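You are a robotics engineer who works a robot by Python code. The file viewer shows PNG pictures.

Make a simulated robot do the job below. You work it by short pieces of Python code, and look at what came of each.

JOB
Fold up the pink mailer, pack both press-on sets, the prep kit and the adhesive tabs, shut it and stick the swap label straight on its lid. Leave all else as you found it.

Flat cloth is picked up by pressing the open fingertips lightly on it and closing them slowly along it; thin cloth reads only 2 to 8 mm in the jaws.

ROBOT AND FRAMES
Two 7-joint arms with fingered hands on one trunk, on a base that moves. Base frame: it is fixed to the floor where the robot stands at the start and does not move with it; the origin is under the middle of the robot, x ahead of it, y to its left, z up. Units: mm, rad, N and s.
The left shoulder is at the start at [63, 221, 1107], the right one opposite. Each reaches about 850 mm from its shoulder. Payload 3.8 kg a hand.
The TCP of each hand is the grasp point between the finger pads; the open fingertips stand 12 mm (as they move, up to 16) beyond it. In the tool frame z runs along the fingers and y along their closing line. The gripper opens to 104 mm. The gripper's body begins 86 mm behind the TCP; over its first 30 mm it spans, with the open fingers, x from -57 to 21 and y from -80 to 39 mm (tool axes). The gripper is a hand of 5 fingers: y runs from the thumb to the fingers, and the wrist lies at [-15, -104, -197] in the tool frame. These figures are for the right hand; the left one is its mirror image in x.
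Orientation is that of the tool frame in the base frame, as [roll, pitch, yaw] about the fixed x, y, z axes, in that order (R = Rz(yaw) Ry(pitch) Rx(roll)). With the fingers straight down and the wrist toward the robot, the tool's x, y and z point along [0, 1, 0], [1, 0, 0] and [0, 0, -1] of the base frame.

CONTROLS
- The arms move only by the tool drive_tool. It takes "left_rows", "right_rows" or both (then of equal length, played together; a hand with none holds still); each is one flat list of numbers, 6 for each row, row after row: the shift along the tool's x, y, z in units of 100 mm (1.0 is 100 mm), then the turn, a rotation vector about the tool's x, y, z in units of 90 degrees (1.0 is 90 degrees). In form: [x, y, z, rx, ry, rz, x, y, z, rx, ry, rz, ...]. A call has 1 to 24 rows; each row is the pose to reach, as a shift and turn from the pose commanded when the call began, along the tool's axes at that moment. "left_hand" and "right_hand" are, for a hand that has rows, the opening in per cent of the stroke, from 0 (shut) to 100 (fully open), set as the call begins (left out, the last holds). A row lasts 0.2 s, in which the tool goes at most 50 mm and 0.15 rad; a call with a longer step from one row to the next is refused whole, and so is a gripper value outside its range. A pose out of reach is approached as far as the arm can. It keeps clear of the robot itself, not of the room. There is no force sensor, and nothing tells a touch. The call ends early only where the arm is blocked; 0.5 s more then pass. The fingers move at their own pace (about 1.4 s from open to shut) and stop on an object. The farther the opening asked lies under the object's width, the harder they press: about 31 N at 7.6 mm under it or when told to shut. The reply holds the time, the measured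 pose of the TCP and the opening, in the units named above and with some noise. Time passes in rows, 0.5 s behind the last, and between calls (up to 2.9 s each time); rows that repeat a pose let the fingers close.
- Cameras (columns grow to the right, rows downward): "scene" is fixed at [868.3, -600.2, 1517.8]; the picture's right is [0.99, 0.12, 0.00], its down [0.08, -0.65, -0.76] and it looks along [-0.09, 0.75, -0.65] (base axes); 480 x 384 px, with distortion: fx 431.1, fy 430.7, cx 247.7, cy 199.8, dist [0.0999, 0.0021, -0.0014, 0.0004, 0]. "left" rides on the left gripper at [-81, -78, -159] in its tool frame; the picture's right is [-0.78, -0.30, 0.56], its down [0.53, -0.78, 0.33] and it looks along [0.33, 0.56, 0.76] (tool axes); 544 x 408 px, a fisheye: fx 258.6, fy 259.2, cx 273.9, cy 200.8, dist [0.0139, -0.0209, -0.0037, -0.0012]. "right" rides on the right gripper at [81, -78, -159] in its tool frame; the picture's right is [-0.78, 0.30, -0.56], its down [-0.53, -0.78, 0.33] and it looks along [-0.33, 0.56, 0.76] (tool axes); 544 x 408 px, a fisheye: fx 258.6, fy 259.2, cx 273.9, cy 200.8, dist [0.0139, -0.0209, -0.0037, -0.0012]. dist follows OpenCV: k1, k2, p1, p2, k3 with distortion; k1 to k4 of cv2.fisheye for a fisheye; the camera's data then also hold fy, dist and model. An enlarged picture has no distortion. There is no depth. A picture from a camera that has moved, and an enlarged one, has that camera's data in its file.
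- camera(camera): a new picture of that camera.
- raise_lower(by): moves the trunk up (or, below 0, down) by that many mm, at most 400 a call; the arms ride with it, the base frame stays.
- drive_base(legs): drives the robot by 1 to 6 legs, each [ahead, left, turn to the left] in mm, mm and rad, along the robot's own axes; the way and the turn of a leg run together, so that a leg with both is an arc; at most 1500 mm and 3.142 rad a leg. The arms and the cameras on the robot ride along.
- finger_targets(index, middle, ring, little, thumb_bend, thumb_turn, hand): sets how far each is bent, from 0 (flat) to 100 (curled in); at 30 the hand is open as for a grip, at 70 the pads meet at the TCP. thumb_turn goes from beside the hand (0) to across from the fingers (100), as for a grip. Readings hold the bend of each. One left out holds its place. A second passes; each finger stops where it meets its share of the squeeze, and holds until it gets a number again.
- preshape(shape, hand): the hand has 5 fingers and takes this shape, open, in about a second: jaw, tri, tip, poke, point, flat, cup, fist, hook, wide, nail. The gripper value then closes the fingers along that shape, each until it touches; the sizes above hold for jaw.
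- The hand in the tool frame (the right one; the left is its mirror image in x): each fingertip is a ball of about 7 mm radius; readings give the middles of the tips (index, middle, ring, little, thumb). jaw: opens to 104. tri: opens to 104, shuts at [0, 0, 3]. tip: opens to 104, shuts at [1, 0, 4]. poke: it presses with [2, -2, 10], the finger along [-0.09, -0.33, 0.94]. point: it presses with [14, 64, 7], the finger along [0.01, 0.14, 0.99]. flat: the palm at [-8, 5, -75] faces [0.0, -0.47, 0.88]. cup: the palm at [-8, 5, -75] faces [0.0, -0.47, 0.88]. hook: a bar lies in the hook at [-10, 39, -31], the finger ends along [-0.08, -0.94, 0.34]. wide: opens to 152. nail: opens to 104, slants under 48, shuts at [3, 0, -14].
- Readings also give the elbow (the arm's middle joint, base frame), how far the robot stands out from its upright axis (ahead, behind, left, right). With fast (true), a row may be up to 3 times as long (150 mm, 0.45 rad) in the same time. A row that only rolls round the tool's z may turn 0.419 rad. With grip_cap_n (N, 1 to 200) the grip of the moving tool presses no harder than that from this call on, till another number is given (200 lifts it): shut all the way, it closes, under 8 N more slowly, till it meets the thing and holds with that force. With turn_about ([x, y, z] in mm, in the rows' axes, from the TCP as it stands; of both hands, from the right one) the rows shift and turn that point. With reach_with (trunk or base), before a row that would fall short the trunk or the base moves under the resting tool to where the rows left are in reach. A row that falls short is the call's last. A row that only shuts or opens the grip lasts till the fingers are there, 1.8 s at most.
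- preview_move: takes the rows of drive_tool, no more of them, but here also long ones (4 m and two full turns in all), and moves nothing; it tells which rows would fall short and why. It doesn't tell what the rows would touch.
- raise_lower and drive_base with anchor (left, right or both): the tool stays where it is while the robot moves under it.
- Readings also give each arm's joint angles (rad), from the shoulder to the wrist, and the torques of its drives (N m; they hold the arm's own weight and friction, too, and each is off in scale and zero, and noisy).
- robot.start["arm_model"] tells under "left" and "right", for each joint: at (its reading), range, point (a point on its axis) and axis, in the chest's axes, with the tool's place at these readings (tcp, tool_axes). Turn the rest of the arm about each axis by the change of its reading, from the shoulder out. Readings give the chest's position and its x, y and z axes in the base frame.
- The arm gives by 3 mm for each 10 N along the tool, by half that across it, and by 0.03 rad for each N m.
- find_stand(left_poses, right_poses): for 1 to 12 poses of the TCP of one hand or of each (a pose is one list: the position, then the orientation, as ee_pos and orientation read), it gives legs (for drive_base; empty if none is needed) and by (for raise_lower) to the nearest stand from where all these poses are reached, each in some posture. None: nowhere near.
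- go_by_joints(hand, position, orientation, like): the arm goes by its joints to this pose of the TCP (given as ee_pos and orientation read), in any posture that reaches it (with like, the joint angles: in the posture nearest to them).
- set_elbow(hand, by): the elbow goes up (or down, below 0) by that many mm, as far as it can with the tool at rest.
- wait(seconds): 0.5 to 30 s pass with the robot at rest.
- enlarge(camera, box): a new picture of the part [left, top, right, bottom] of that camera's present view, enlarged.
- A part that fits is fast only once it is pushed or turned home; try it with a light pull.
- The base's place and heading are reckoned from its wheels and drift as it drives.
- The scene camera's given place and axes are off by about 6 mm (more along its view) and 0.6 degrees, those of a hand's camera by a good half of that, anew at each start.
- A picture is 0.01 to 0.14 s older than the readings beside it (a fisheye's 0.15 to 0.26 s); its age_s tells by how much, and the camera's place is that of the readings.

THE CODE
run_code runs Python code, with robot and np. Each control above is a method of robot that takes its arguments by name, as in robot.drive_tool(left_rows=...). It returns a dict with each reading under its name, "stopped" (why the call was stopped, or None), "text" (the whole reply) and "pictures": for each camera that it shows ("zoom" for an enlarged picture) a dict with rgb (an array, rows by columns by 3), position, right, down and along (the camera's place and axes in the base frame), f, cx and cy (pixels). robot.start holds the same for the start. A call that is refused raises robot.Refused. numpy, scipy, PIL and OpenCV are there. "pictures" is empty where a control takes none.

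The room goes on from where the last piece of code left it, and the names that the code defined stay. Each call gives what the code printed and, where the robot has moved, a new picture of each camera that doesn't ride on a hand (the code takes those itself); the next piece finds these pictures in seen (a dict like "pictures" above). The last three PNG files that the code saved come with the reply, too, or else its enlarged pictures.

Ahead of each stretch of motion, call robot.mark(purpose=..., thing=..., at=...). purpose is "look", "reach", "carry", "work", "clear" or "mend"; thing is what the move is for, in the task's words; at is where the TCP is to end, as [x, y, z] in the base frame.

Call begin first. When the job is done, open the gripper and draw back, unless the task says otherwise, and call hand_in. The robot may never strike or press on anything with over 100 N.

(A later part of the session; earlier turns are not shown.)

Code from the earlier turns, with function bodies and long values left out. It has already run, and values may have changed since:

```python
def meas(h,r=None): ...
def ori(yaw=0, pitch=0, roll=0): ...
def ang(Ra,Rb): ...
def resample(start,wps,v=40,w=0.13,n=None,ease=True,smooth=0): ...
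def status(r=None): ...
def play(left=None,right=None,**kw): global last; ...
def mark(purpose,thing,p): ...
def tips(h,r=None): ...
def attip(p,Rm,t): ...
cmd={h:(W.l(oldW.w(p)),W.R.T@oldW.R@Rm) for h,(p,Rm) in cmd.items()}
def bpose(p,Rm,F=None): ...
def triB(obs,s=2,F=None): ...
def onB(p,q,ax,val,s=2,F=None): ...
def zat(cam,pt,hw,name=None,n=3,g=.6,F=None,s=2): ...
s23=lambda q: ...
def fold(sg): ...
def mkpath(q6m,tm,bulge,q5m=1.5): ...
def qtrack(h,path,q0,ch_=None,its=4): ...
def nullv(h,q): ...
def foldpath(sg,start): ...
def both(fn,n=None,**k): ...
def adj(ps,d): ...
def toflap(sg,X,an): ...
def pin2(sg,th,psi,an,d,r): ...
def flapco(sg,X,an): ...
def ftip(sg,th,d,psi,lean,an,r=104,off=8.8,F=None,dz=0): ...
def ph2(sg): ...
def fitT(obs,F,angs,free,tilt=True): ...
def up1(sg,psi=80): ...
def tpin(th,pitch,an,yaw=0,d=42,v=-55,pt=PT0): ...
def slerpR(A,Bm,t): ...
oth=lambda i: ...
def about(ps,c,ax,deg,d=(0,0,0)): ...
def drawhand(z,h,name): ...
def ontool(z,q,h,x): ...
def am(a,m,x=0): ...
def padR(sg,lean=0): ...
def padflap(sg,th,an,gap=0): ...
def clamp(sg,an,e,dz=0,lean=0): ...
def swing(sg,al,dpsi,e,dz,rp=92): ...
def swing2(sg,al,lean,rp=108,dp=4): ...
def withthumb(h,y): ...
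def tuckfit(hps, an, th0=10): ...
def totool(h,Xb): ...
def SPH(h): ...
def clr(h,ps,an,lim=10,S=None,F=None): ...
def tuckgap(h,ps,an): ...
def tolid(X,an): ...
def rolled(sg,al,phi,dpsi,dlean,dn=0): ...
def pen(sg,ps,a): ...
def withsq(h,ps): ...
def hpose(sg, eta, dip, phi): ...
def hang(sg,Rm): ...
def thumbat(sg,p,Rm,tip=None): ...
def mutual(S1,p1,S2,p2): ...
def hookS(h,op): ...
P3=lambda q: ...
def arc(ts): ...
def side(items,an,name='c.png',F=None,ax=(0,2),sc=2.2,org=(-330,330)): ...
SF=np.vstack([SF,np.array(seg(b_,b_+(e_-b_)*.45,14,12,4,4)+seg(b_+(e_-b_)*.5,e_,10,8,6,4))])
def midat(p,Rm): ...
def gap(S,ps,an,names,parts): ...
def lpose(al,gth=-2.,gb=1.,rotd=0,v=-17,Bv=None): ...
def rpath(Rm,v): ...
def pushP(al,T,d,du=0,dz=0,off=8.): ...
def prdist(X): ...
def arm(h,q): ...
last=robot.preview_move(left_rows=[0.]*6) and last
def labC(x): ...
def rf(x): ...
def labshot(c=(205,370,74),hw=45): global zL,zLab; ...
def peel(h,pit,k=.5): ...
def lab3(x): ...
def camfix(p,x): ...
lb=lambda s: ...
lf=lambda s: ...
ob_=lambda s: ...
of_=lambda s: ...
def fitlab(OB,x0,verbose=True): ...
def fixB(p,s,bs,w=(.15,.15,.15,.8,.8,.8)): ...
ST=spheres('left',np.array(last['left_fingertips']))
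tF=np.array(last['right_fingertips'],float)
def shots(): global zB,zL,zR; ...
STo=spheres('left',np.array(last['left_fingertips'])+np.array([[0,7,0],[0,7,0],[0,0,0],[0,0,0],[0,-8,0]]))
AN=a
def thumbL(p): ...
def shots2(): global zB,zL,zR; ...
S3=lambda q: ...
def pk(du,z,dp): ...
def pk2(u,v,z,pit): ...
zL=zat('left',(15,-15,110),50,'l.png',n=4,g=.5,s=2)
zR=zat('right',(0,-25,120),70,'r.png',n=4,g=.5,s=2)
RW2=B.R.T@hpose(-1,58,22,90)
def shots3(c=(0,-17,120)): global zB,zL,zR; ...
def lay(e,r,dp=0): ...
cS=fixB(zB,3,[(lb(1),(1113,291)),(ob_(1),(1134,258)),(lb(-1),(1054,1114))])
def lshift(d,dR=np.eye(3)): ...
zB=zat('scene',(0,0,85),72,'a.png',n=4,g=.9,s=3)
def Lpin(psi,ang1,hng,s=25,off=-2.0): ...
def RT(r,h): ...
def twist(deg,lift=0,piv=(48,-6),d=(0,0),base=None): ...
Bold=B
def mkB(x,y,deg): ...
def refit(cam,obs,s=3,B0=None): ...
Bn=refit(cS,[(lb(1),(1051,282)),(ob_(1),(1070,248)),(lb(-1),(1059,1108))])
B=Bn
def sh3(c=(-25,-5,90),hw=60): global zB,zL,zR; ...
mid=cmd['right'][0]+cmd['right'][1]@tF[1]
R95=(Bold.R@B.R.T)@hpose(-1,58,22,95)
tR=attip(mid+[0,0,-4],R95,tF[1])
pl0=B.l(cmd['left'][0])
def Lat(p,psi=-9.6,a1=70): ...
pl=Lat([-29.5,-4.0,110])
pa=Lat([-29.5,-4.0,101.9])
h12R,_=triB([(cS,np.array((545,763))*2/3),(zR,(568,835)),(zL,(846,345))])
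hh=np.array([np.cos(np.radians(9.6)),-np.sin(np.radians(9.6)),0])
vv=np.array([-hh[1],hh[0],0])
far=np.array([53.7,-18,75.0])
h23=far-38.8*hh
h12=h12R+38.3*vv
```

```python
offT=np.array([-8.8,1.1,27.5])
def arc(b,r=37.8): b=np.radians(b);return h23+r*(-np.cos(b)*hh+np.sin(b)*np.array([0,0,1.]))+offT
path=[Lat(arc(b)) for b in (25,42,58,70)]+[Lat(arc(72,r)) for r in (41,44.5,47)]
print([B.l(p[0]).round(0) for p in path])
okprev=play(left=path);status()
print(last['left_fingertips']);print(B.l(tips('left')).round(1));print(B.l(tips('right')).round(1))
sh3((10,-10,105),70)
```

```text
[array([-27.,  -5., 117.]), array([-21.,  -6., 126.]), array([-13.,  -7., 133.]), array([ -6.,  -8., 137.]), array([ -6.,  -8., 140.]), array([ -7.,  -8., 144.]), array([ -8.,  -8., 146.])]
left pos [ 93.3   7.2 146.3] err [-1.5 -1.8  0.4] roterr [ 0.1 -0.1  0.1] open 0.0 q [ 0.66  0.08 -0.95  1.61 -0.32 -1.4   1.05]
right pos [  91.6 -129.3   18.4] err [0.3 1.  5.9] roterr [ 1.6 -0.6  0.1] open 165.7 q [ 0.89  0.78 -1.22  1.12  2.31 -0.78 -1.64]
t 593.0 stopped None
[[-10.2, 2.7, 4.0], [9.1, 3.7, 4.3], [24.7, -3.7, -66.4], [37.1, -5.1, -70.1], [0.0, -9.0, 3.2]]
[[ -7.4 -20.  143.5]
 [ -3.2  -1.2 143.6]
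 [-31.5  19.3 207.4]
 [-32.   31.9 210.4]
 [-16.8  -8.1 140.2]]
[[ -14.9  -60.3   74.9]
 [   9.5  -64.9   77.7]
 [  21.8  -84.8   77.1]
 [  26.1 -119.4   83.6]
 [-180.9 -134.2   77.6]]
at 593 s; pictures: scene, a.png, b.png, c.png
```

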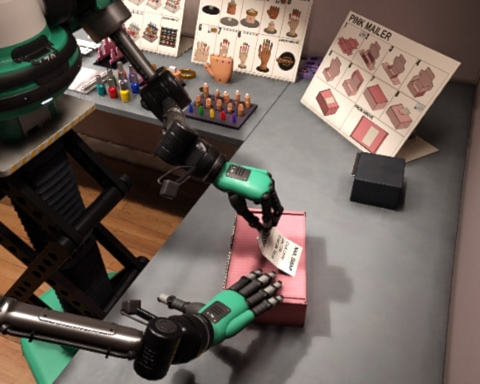

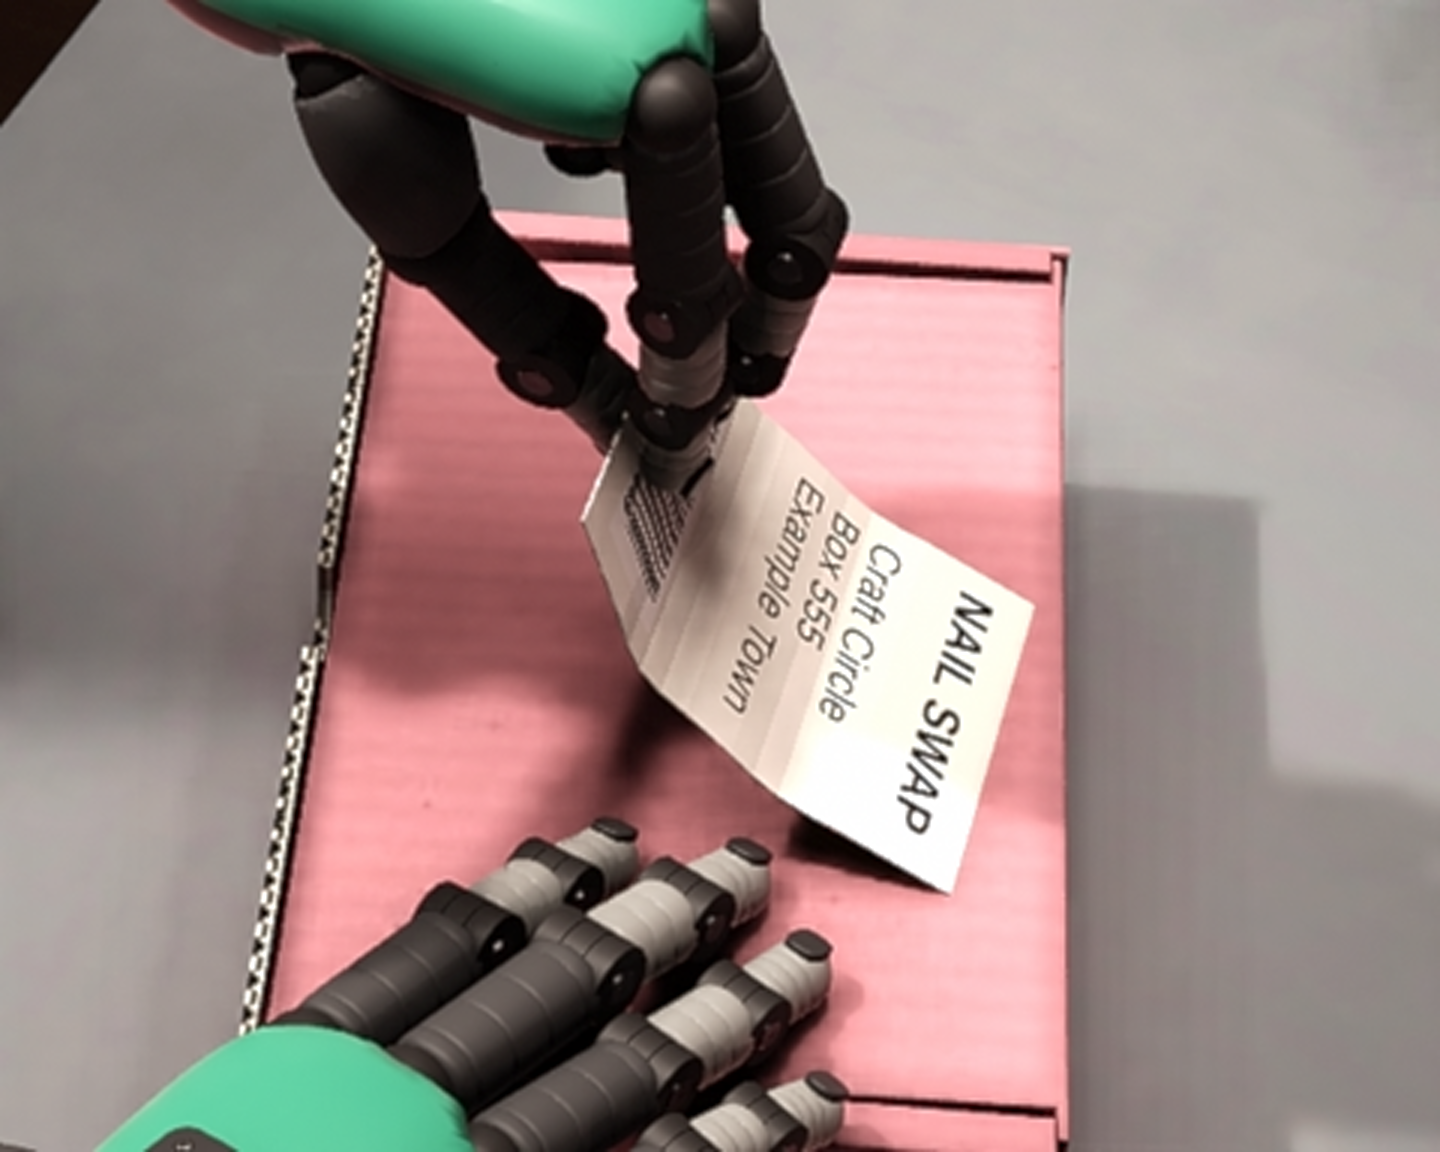

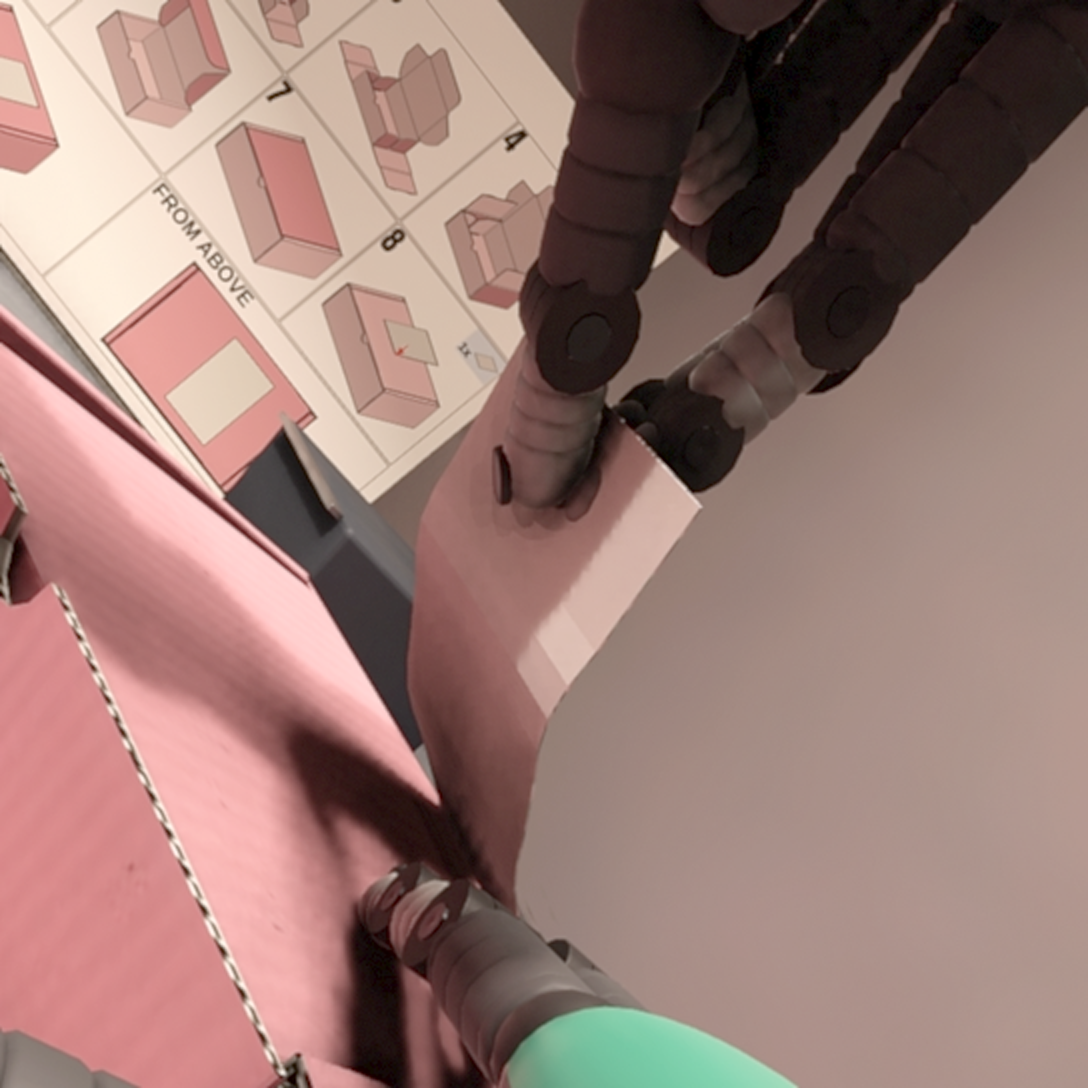

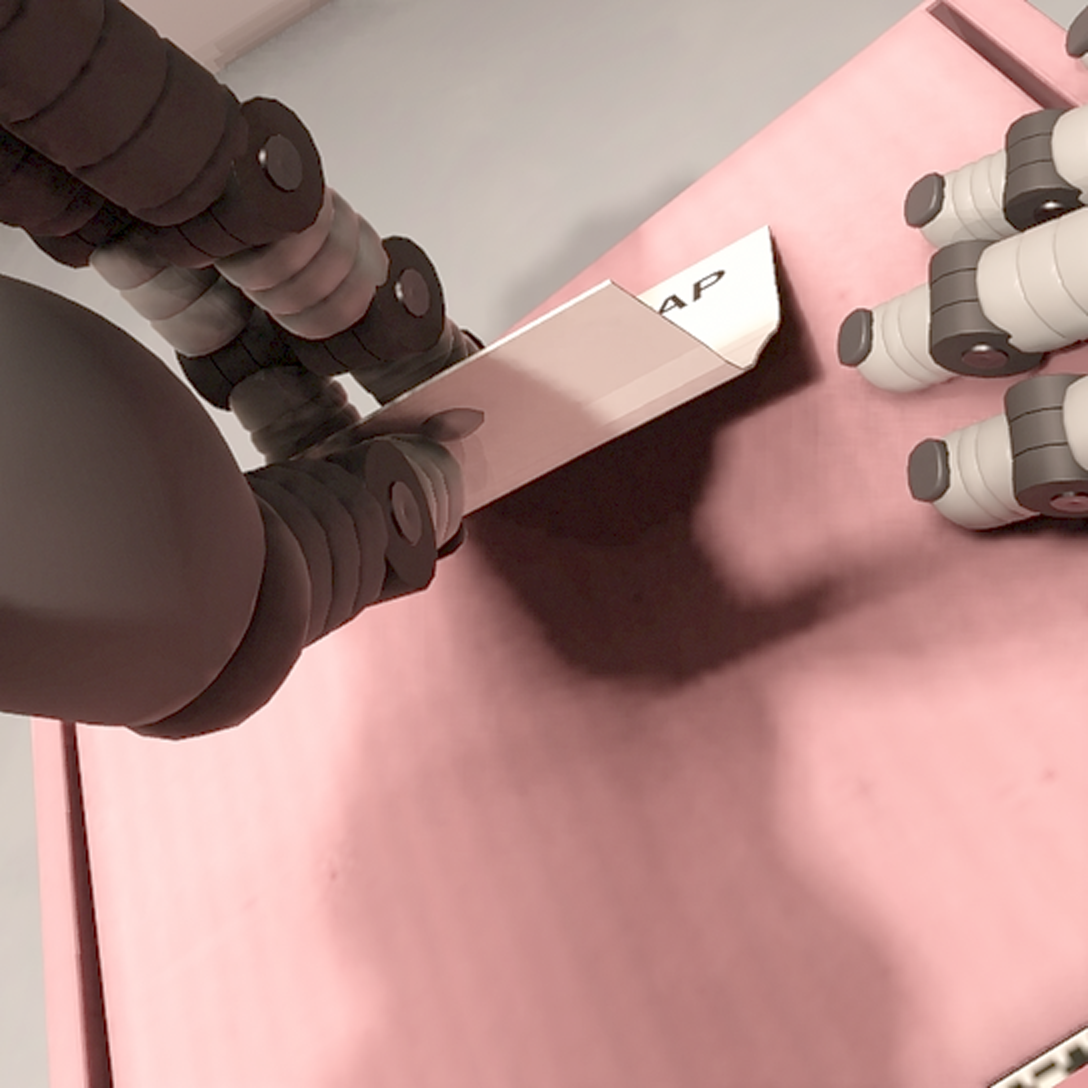

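```python
FL=onB(cS,(1034,605),2,75.5,3);FR=onB(cS,(950,894),2,75.2,3);print(FL,FR,np.linalg.norm(FL-FR),np.degrees(np.arctan2(FR[0]-FL[0],FL[1]-FR[1])))
print('far right',triB([(cS,np.array((950,894))*2/3),(zL,(769,226))]))
nr=triB([(cS,np.array((581,521))*2/3),(zR,(702,507)),(zL,(610,281))]);print('near right',nr)
hr=triB([(cS,np.array((640,668))*2/3),(zR,(560,700)),(zL,(750,367))]);print('h12 right',hr)
print('h23 right',triB([(cS,np.array((770,790))*2/3),(zL,(779,325))]))
print('h12 left',triB([(cS,np.array((748,398))*2/3),(zR,(420,525))]))
print('h23 left',triB([(cS,np.array((865,505))*2/3),(zR,(409,680))]))
print(B.l(meas('left')[0]),B.l(cmd['left'][0]))
```

```text
[67.4 13.1 75.5] [ 51.5 -61.4  75.2] 76.17840901462829 -12.047479008012187
far right (array([ 51.4, -61.7,  75.3]), array([0.1, 0.1]))
near right (array([-20.6, -46.3, 153.3]), array([0.3, 0.8, 0.9]))
h12 right (array([-10.4, -49.3, 119.4]), array([1.6, 2. , 1.4]))
h23 right (array([ 16.4, -54.2,  92.4]), array([0.3, 0.3]))
h12 left (array([  7.4,  27.1, 115.1]), array([0.5, 0.5]))
h23 left (array([32.3, 21.7, 91.8]), array([0., 0.]))
[ -9.57132295  -9.3234124  146.31198332] [ -7.67705423  -8.00725691 145.89965627]
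at 593 s; pictures: none, as the robot has not moved
```

```python
RWb=RW2.copy()
tR=midat([22,-88,100],RWb)
pl=Lat([-20.8,-16.5,126.5],2.5)
path=resample(cmd['left'],[Lat([-12,-12.5,141],-2.5),pl],n=5)
pathR=resample(cmd['right'],[attip(cmd['right'][0]+cmd['right'][1]@tF[1]+[0,0,22],cmd['right'][1],tF[1]),tR],n=4)
mark('carry','swap label: lay it straight on the lid',Lat([-27.1,-16.5,103.3],2.5)[0])
print(qtrack('left',path,last['left_joint angles'])[-1].round(2))
okprev=play(left=[cmd['left']]+path,right=pathR);status()
print(last['left_fingertips']);print(B.l(tips('left')).round(1))
sh3((10,-18,95),70)
```

```text
[ 0.65 -0.05 -0.99  1.47 -0.48 -1.54  1.22]
left pos [ 84.   -2.3 126.6] err [-0.4  0.4  0.1] roterr [ 0.1 -0.2  0.1] open 0.0 q [ 0.69 -0.03 -1.03  1.47 -0.44 -1.55  1.26]
right pos [ 107.9 -146.4   49.5] err [0.1 1.5 1.4] roterr [ 0.  -0.2 -0. ] open 164.9 q [ 1.02  0.74 -1.26  0.98  2.32 -0.96 -1.57]
t 594.6 stopped None
[[-8.9, 2.1, 3.6], [9.1, 3.7, 4.3], [24.7, -3.7, -66.4], [37.1, -5.1, -70.1], [0.0, -9.0, 3.2]]
[[-17.5 -24.7 124. ]
 [-16.6  -6.6 123.9]
 [-48.7   7.5 187.6]
 [-51.8  19.8 190.6]
 [-28.4 -16.3 120.5]]
at 595 s; pictures: scene, a.png, b.png, c.png
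```

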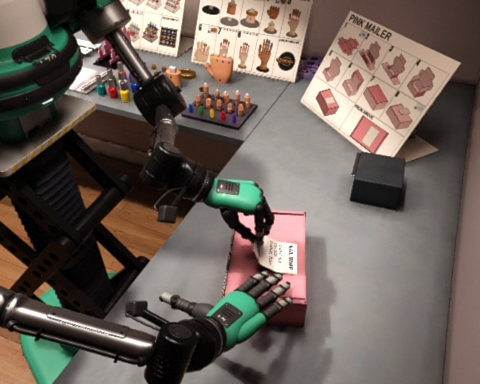

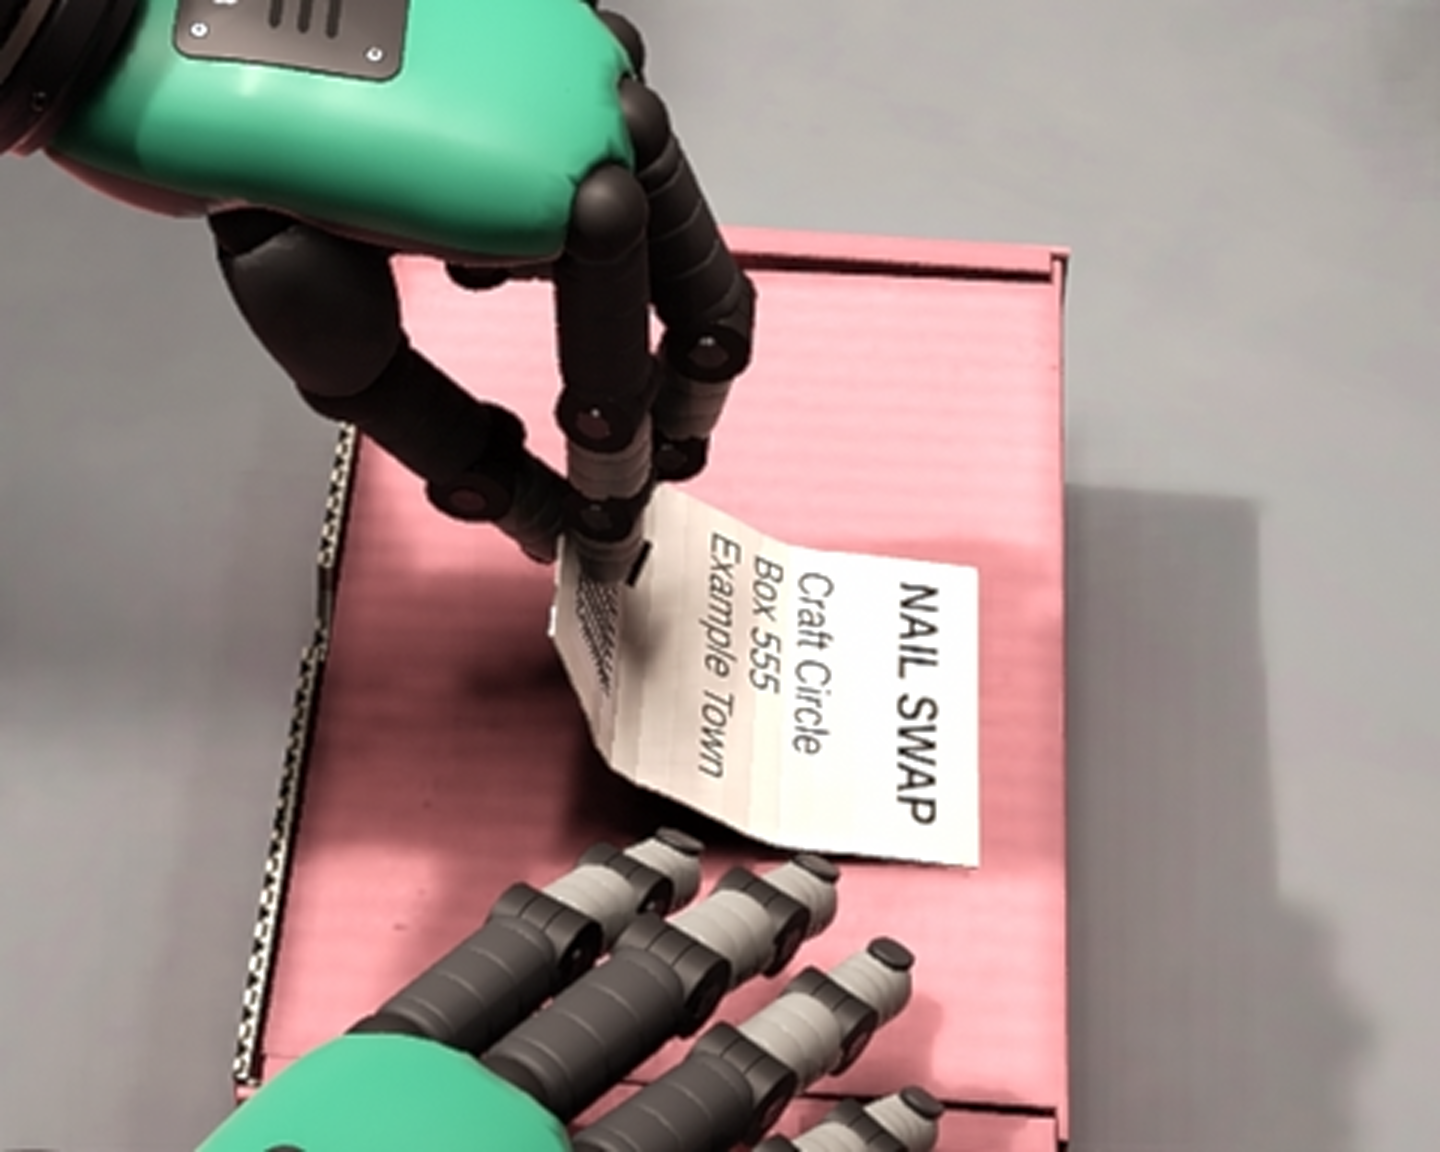

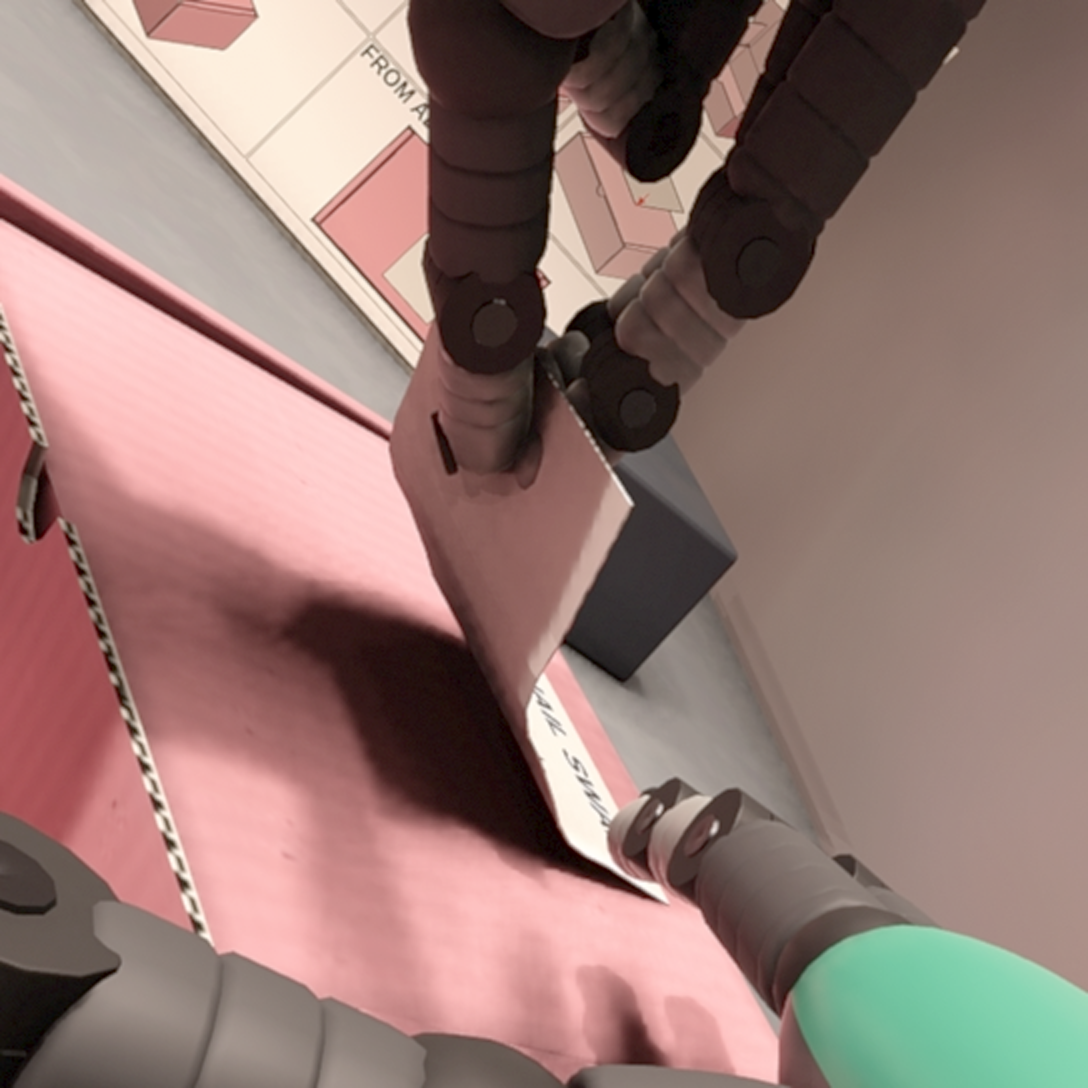

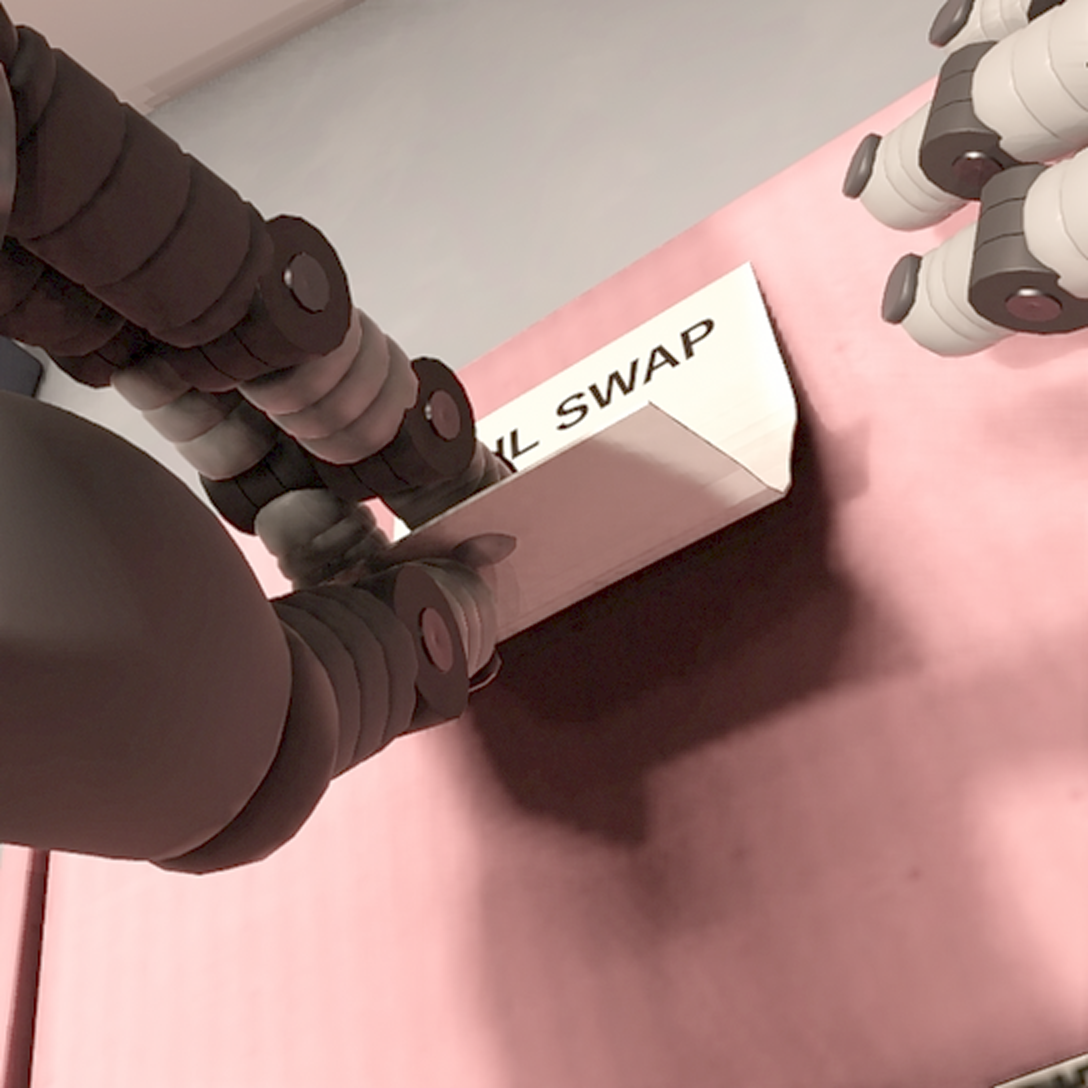

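```python
def farE(l,r,F=None):
    FL=onB(cS,l,2,75.3,3,F);FR=onB(cS,r,2,75.3,3,F);print('far',FL,FR,'w %.1f yaw %.1f'%(np.linalg.norm(FL-FR),np.degrees(np.arctan2(FR[0]-FL[0],FL[1]-FR[1]))),'centre',(FL+FR)[:2]/2)
farE((977,568),(978,867))
print('h12 right',triB([(cS,np.array((607,765))*2/3),(zR,(526,715)),(zL,(784,490))]))
print('h23 right',triB([(cS,np.array((773,843))*2/3),(zR,(565,840)),(zL,(798,412))]))
print('near right',triB([(cS,np.array((549,634))*2/3),(zR,(632,503)),(zL,(650,402))]))
print('h12 left',triB([(cS,np.array((657,482))*2/3),(zR,(390,455))]))
print(B.l(meas('left')[0]))
for hd in (58,65,72):
  Rm=B.R.T@hpose(-1,hd,22,92)
  for m in ([30,-17,70],[34,-17,70],[38,-17,70]):
    tg=Lat([-27.1,-16.5,103.3],2.5)
    print(hd,m,((tF-tF[1])@Rm.T+m).round(0)[[0,2,3]].tolist(),round(mutual(SF,midat(m,Rm),ST,tg),1),round(mutual(SF,midat(np.add(m,[0,0,22]),Rm),ST,tg),1),round(mutual(SF,midat(m,Rm),STo,tg),1))
```

```text
far [55.9 22.2 75.3] [ 56.7 -54.5  75.3] w 76.7 yaw 0.6 centre [ 56.3  -16.15]
h12 right (array([-14.1, -57.1,  99.9]), array([0.1, 0.4, 0.3]))
h23 right (array([ 16.9, -55.7,  79.1]), array([0.9, 1.1, 1.3]))
near right (array([-25.8, -57.3, 135.9]), array([0.7, 0.9, 0.3]))
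h12 left (array([-10.6,  21.6,  96.9]), array([2.1, 2.1]))
[-21.11331448 -15.96136627 126.61198332]
58 [30, -17, 70] [[4.0, -15.0, 71.0], [43.0, -37.0, 72.0], [50.0, -69.0, 79.0]] 8.7 -0.4 8.0
58 [34, -17, 70] [[8.0, -15.0, 71.0], [47.0, -37.0, 72.0], [54.0, -69.0, 79.0]] 10.5 2.7 9.7
58 [38, -17, 70] [[12.0, -15.0, 71.0], [51.0, -37.0, 72.0], [58.0, -69.0, 79.0]] 12.6 6.2 11.2
65 [30, -17, 70] [[4.0, -18.0, 71.0], [45.0, -35.0, 72.0], [56.0, -66.0, 79.0]] 11.8 3.6 10.8
65 [34, -17, 70] [[8.0, -18.0, 71.0], [49.0, -35.0, 72.0], [60.0, -66.0, 79.0]] 14.2 6.9 12.7
65 [38, -17, 70] [[12.0, -18.0, 71.0], [53.0, -35.0, 72.0], [64.0, -66.0, 79.0]] 16.9 10.2 14.9
72 [30, -17, 70] [[4.0, -21.0, 71.0], [48.0, -33.0, 72.0], [62.0, -63.0, 79.0]] 15.1 6.7 13.5
72 [34, -17, 70] [[8.0, -21.0, 71.0], [52.0, -33.0, 72.0], [66.0, -63.0, 79.0]] 17.8 10.1 15.9
72 [38, -17, 70] [[12.0, -21.0, 71.0], [56.0, -33.0, 72.0], [70.0, -63.0, 79.0]] 20.7 13.7 18.5
at 595 s; pictures: none, as the robot has not moved
```

```python
RP=B.R.T@hpose(-1,68,22,92)
pl=Lat([-28.3,-17,103.3],1.9)
path=resample(cmd['left'],[Lat([-25.3,-16.8,114.5],2.1),pl],n=4)
tR=midat([37,-70,93],RP)
pathR=resample(cmd['right'],[tR],n=4)
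okprev=play(left=path,right=pathR);status()
print(last['left_fingertips']);print(B.l(tips('left')).round(1));print(B.l(tips('right')).round(1))
sh3((0,-18,85),70)
```

```text
left pos [ 77.3  -5.  103.4] err [-0.   0.3  0.1] roterr [ 0.1 -0.1  0. ] open 0.0 q [ 0.67 -0.02 -1.07  1.45 -0.44 -1.52  1.31]
right pos [ 136.3 -132.6   42.6] err [ 0.1 -0.5  1.8] roterr [ 0.1 -0.3  0.3] open 164.9 q [ 1.16  0.32 -1.24  0.24  2.3  -1.34 -1.92]
t 596.2 stopped None
[[-8.9, 2.1, 3.6], [9.1, 3.7, 4.3], [24.7, -3.7, -66.4], [37.1, -5.1, -70.1], [0.0, -9.0, 3.2]]
[[-24.7 -25.5 100.7]
 [-23.6  -7.4 100.7]
 [-55.4   7.  164.5]
 [-58.4  19.3 167.5]
 [-35.6 -17.   97.3]]
[[  11.3  -72.3   94.4]
 [  35.5  -70.6   94.5]
 [  53.   -85.9   97.4]
 [  64.9 -118.1  103.8]
 [-133.6 -178.4  108.8]]
at 596 s; pictures: scene, a.png, b.png, c.png
```

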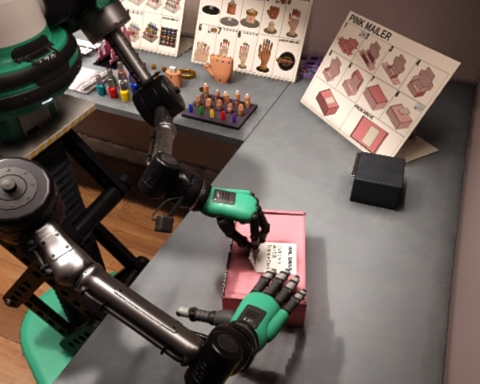

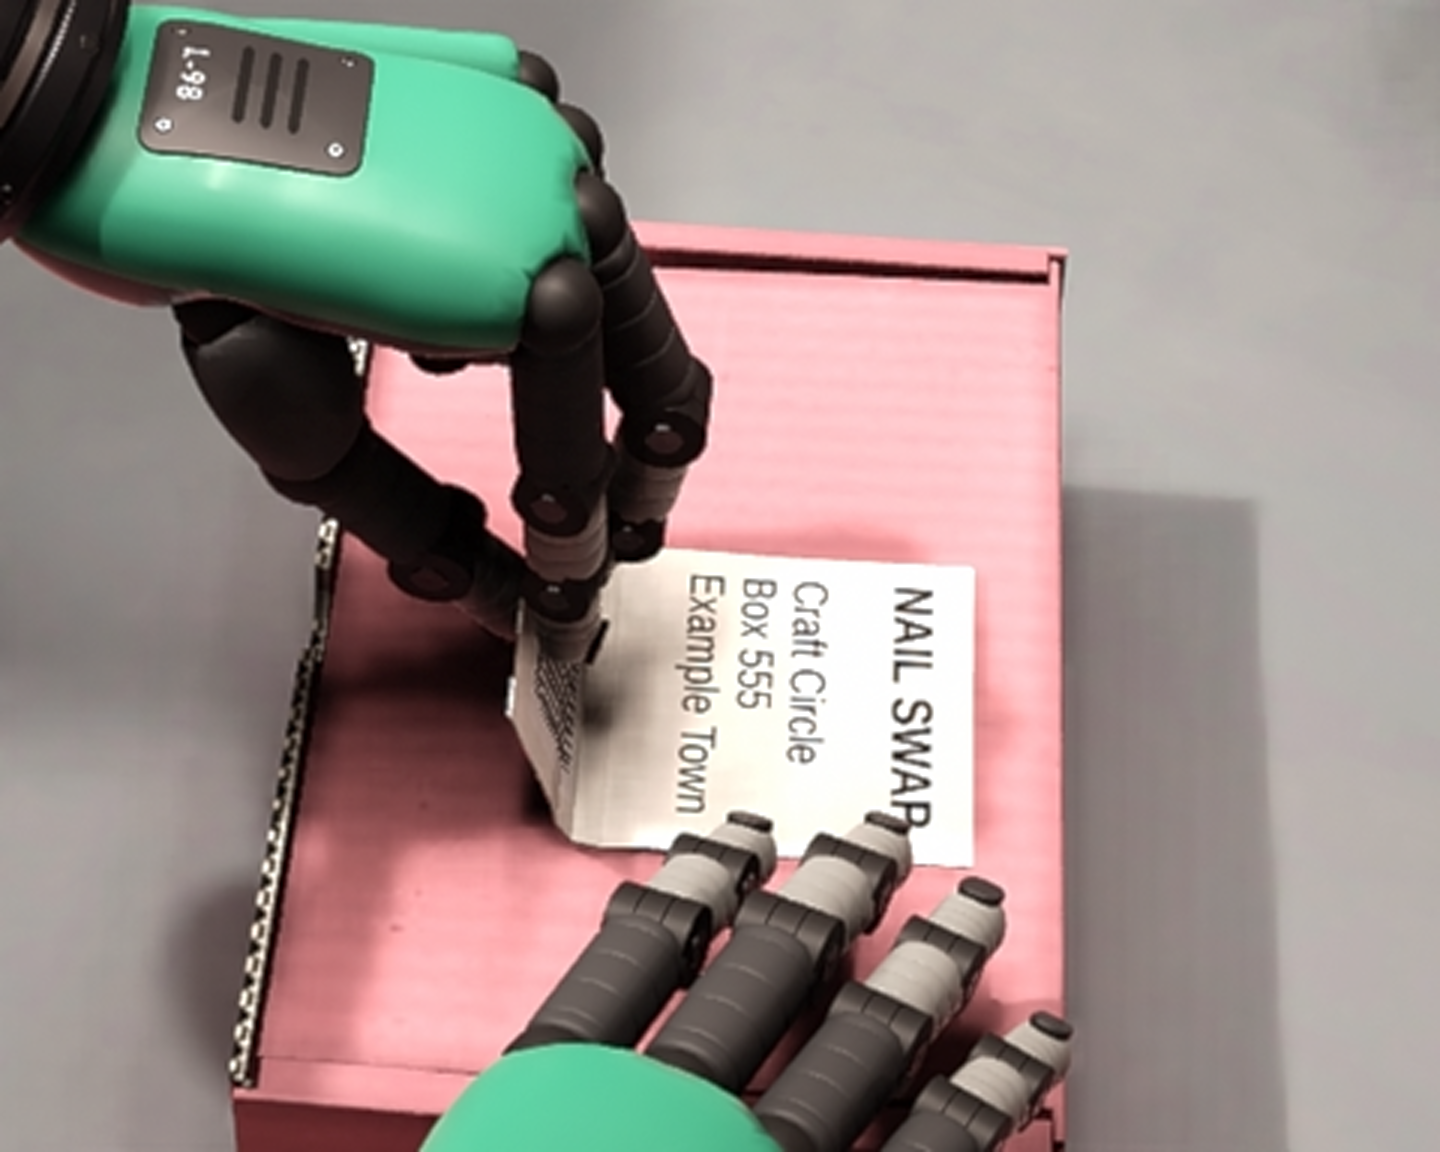

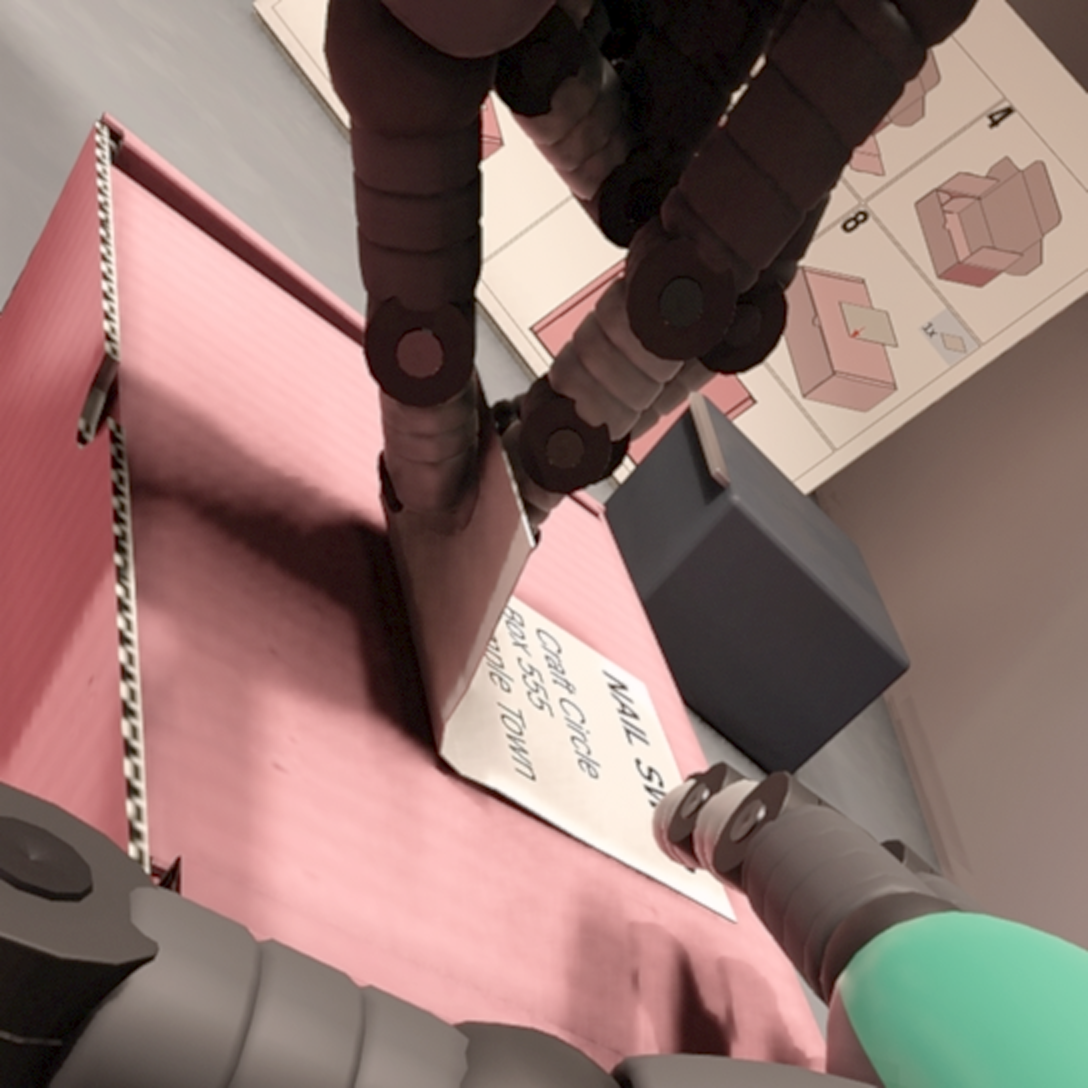

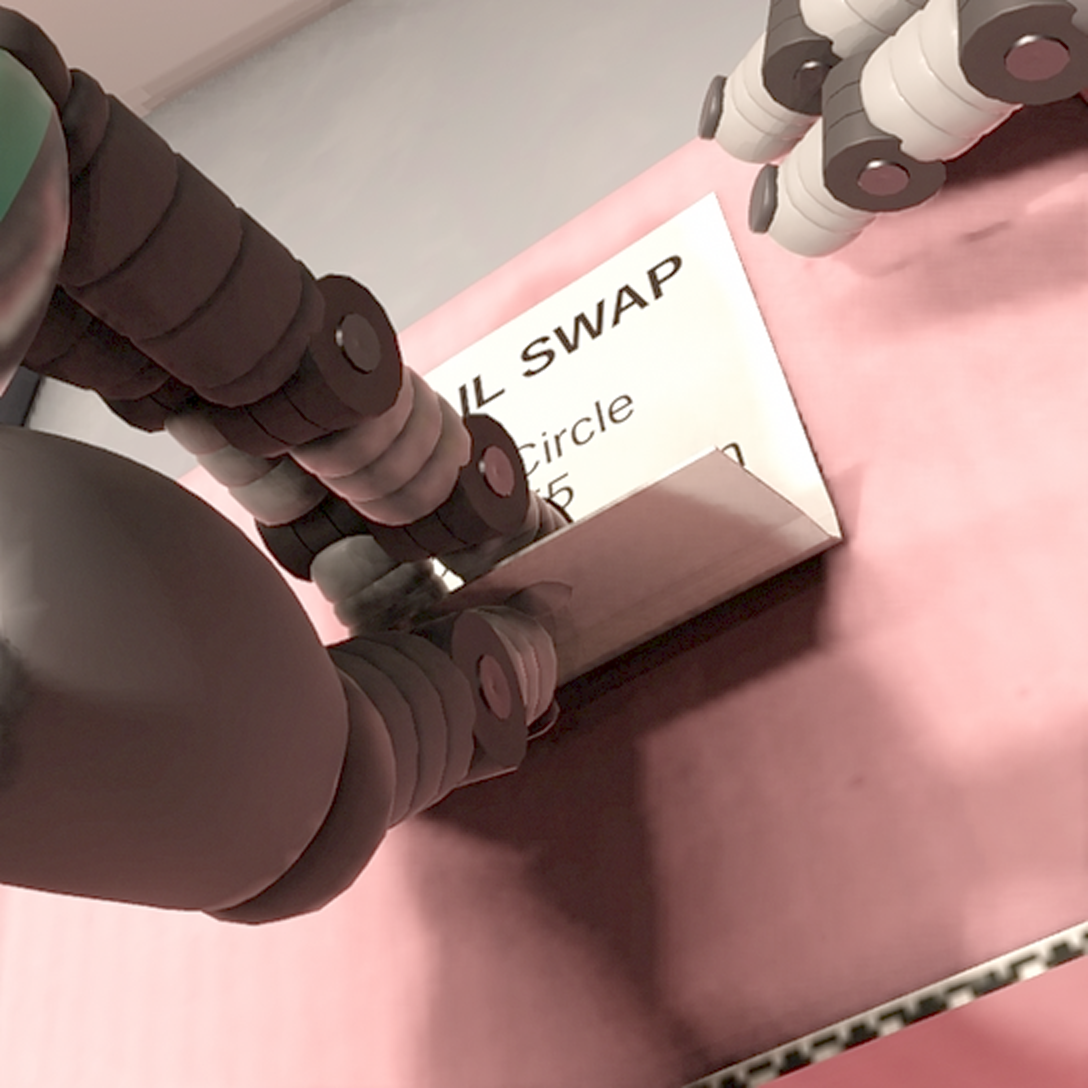

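```python
B2=refit(cS,[(lb(1),(1048,283)),(ob_(1),(1067,249)),(lb(-1),(1055,1108))])
B2.a=np.arctan2(B2.R[1,0],B2.R[0,0]);B=B2
farE((974,567),(973,866))
print('h12 right',triB([(cS,np.array((572,840))*2/3),(zR,(441,753)),(zL,(840,539))]))
print(onB(cS,(666,549),2,73,3))
for hd in (62,65,68):
    Rm=B.R.T@hpose(-1,hd,22,92)
    pth=resample(cmd['right'],[midat([36,-24,89],Rm),midat([35,-17,80],Rm),midat([35,-17,67],Rm)],v=22)
    print(hd,qtrack('right',pth,last['right_joint angles'])[[0,-1]].round(2),[round(mutual(SF,p,ST,cmd['left'])) for p in pth],clr('right',pth[-1],AN,5,SF))
print(last['right_elbow'],last['left_elbow'])
```

```text
[100.   18.8  15.8] -> [99.4 18.4 15.8] [ 0.2 -0.2 -0.2  0.3 -0.  -0.1]
far [56.  22.7 75.3] [ 56.4 -54.2  75.3] w 76.9 yaw 0.3 centre [ 56.2  -15.75]
h12 right (array([-19.6, -55.1,  74.5]), array([0.5, 0.2, 0.3]))
[-6.5 23.8 73. ]
62 [[ 1.08  0.51 -1.25  0.66  2.29 -1.14 -1.74]
 [ 1.    0.57 -1.27  0.88  2.27 -0.93 -1.64]] [28, 18, 10, 15] lid/rin:-9 lid/mid:-8 lid/ind:-7 lid/lit:-7
65 [[ 1.09  0.48 -1.25  0.6   2.29 -1.17 -1.77]
 [ 1.02  0.51 -1.27  0.76  2.28 -1.02 -1.7 ]] [28, 18, 11, 17] lid/rin:-9 lid/mid:-8 lid/ind:-7 lid/lit:-7 B/lit:3
68 [[ 1.11  0.44 -1.25  0.52  2.29 -1.22 -1.8 ]
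 [ 1.06  0.43 -1.26  0.6   2.28 -1.12 -1.78]] [28, 19, 12, 18] lid/rin:-9 lid/mid:-8 lid/ind:-7 lid/lit:-7 B/lit:1
[518.5, -196.1, 1129.9] [542.7, 290.0, 1019.1]
at 596 s; pictures: none, as the robot has not moved
```

```python
RP=B.R.T@hpose(-1,64,22,92)
tR=midat([35,-17,67],RP)
pathR=resample(cmd['right'],[midat([37,-26,88],RP),midat([35.5,-17,82],RP)],n=4)+[midat([35,-17,74],RP),tR,tR,tR,tR]
pl=(cmd['left'][0]+[0,0,-2.5],cmd['left'][1])
mark('work','swap label: press it on the lid',tR[0])
okprev=play(right=pathR,left=[cmd['left']]*4+[pl]);status()
print(last['left_fingertips']);print(B.l(tips('left')).round(1));print(B.l(tips('right')).round(1))
sh3((-15,-18,85),55)
```

```text
left pos [ 75.7  -5.1 100.9] err [-1.7  0.2  0.1] roterr [-0.1 -0.2  0.1] open 0.0 q [ 0.66 -0.02 -1.07  1.44 -0.44 -1.52  1.31]
right pos [111.8 -79.7  19.5] err [-0.9  0.9  4.7] roterr [ 1.2 -0.5  0.1] open 165.2 q [ 1.02  0.53 -1.27  0.79  2.31 -1.   -1.7 ]
t 598.0 stopped None
[[-8.9, 2.1, 3.6], [9.1, 3.7, 4.3], [24.7, -3.7, -66.4], [37.1, -5.1, -70.1], [0.0, -9.0, 3.2]]
[[-25.6 -24.9  98.3]
 [-24.5  -6.9  98.1]
 [-56.3   7.8 161.9]
 [-59.4  20.1 164.9]
 [-36.5 -16.4  94.8]]
[[   7.9  -16.    76.8]
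 [  32.8  -15.1   78.2]
 [  48.8  -33.8   77.6]
 [  58.5  -66.8   82. ]
 [-143.4 -112.7   84.2]]
at 598 s; pictures: scene, a.png, b.png, c.png
```

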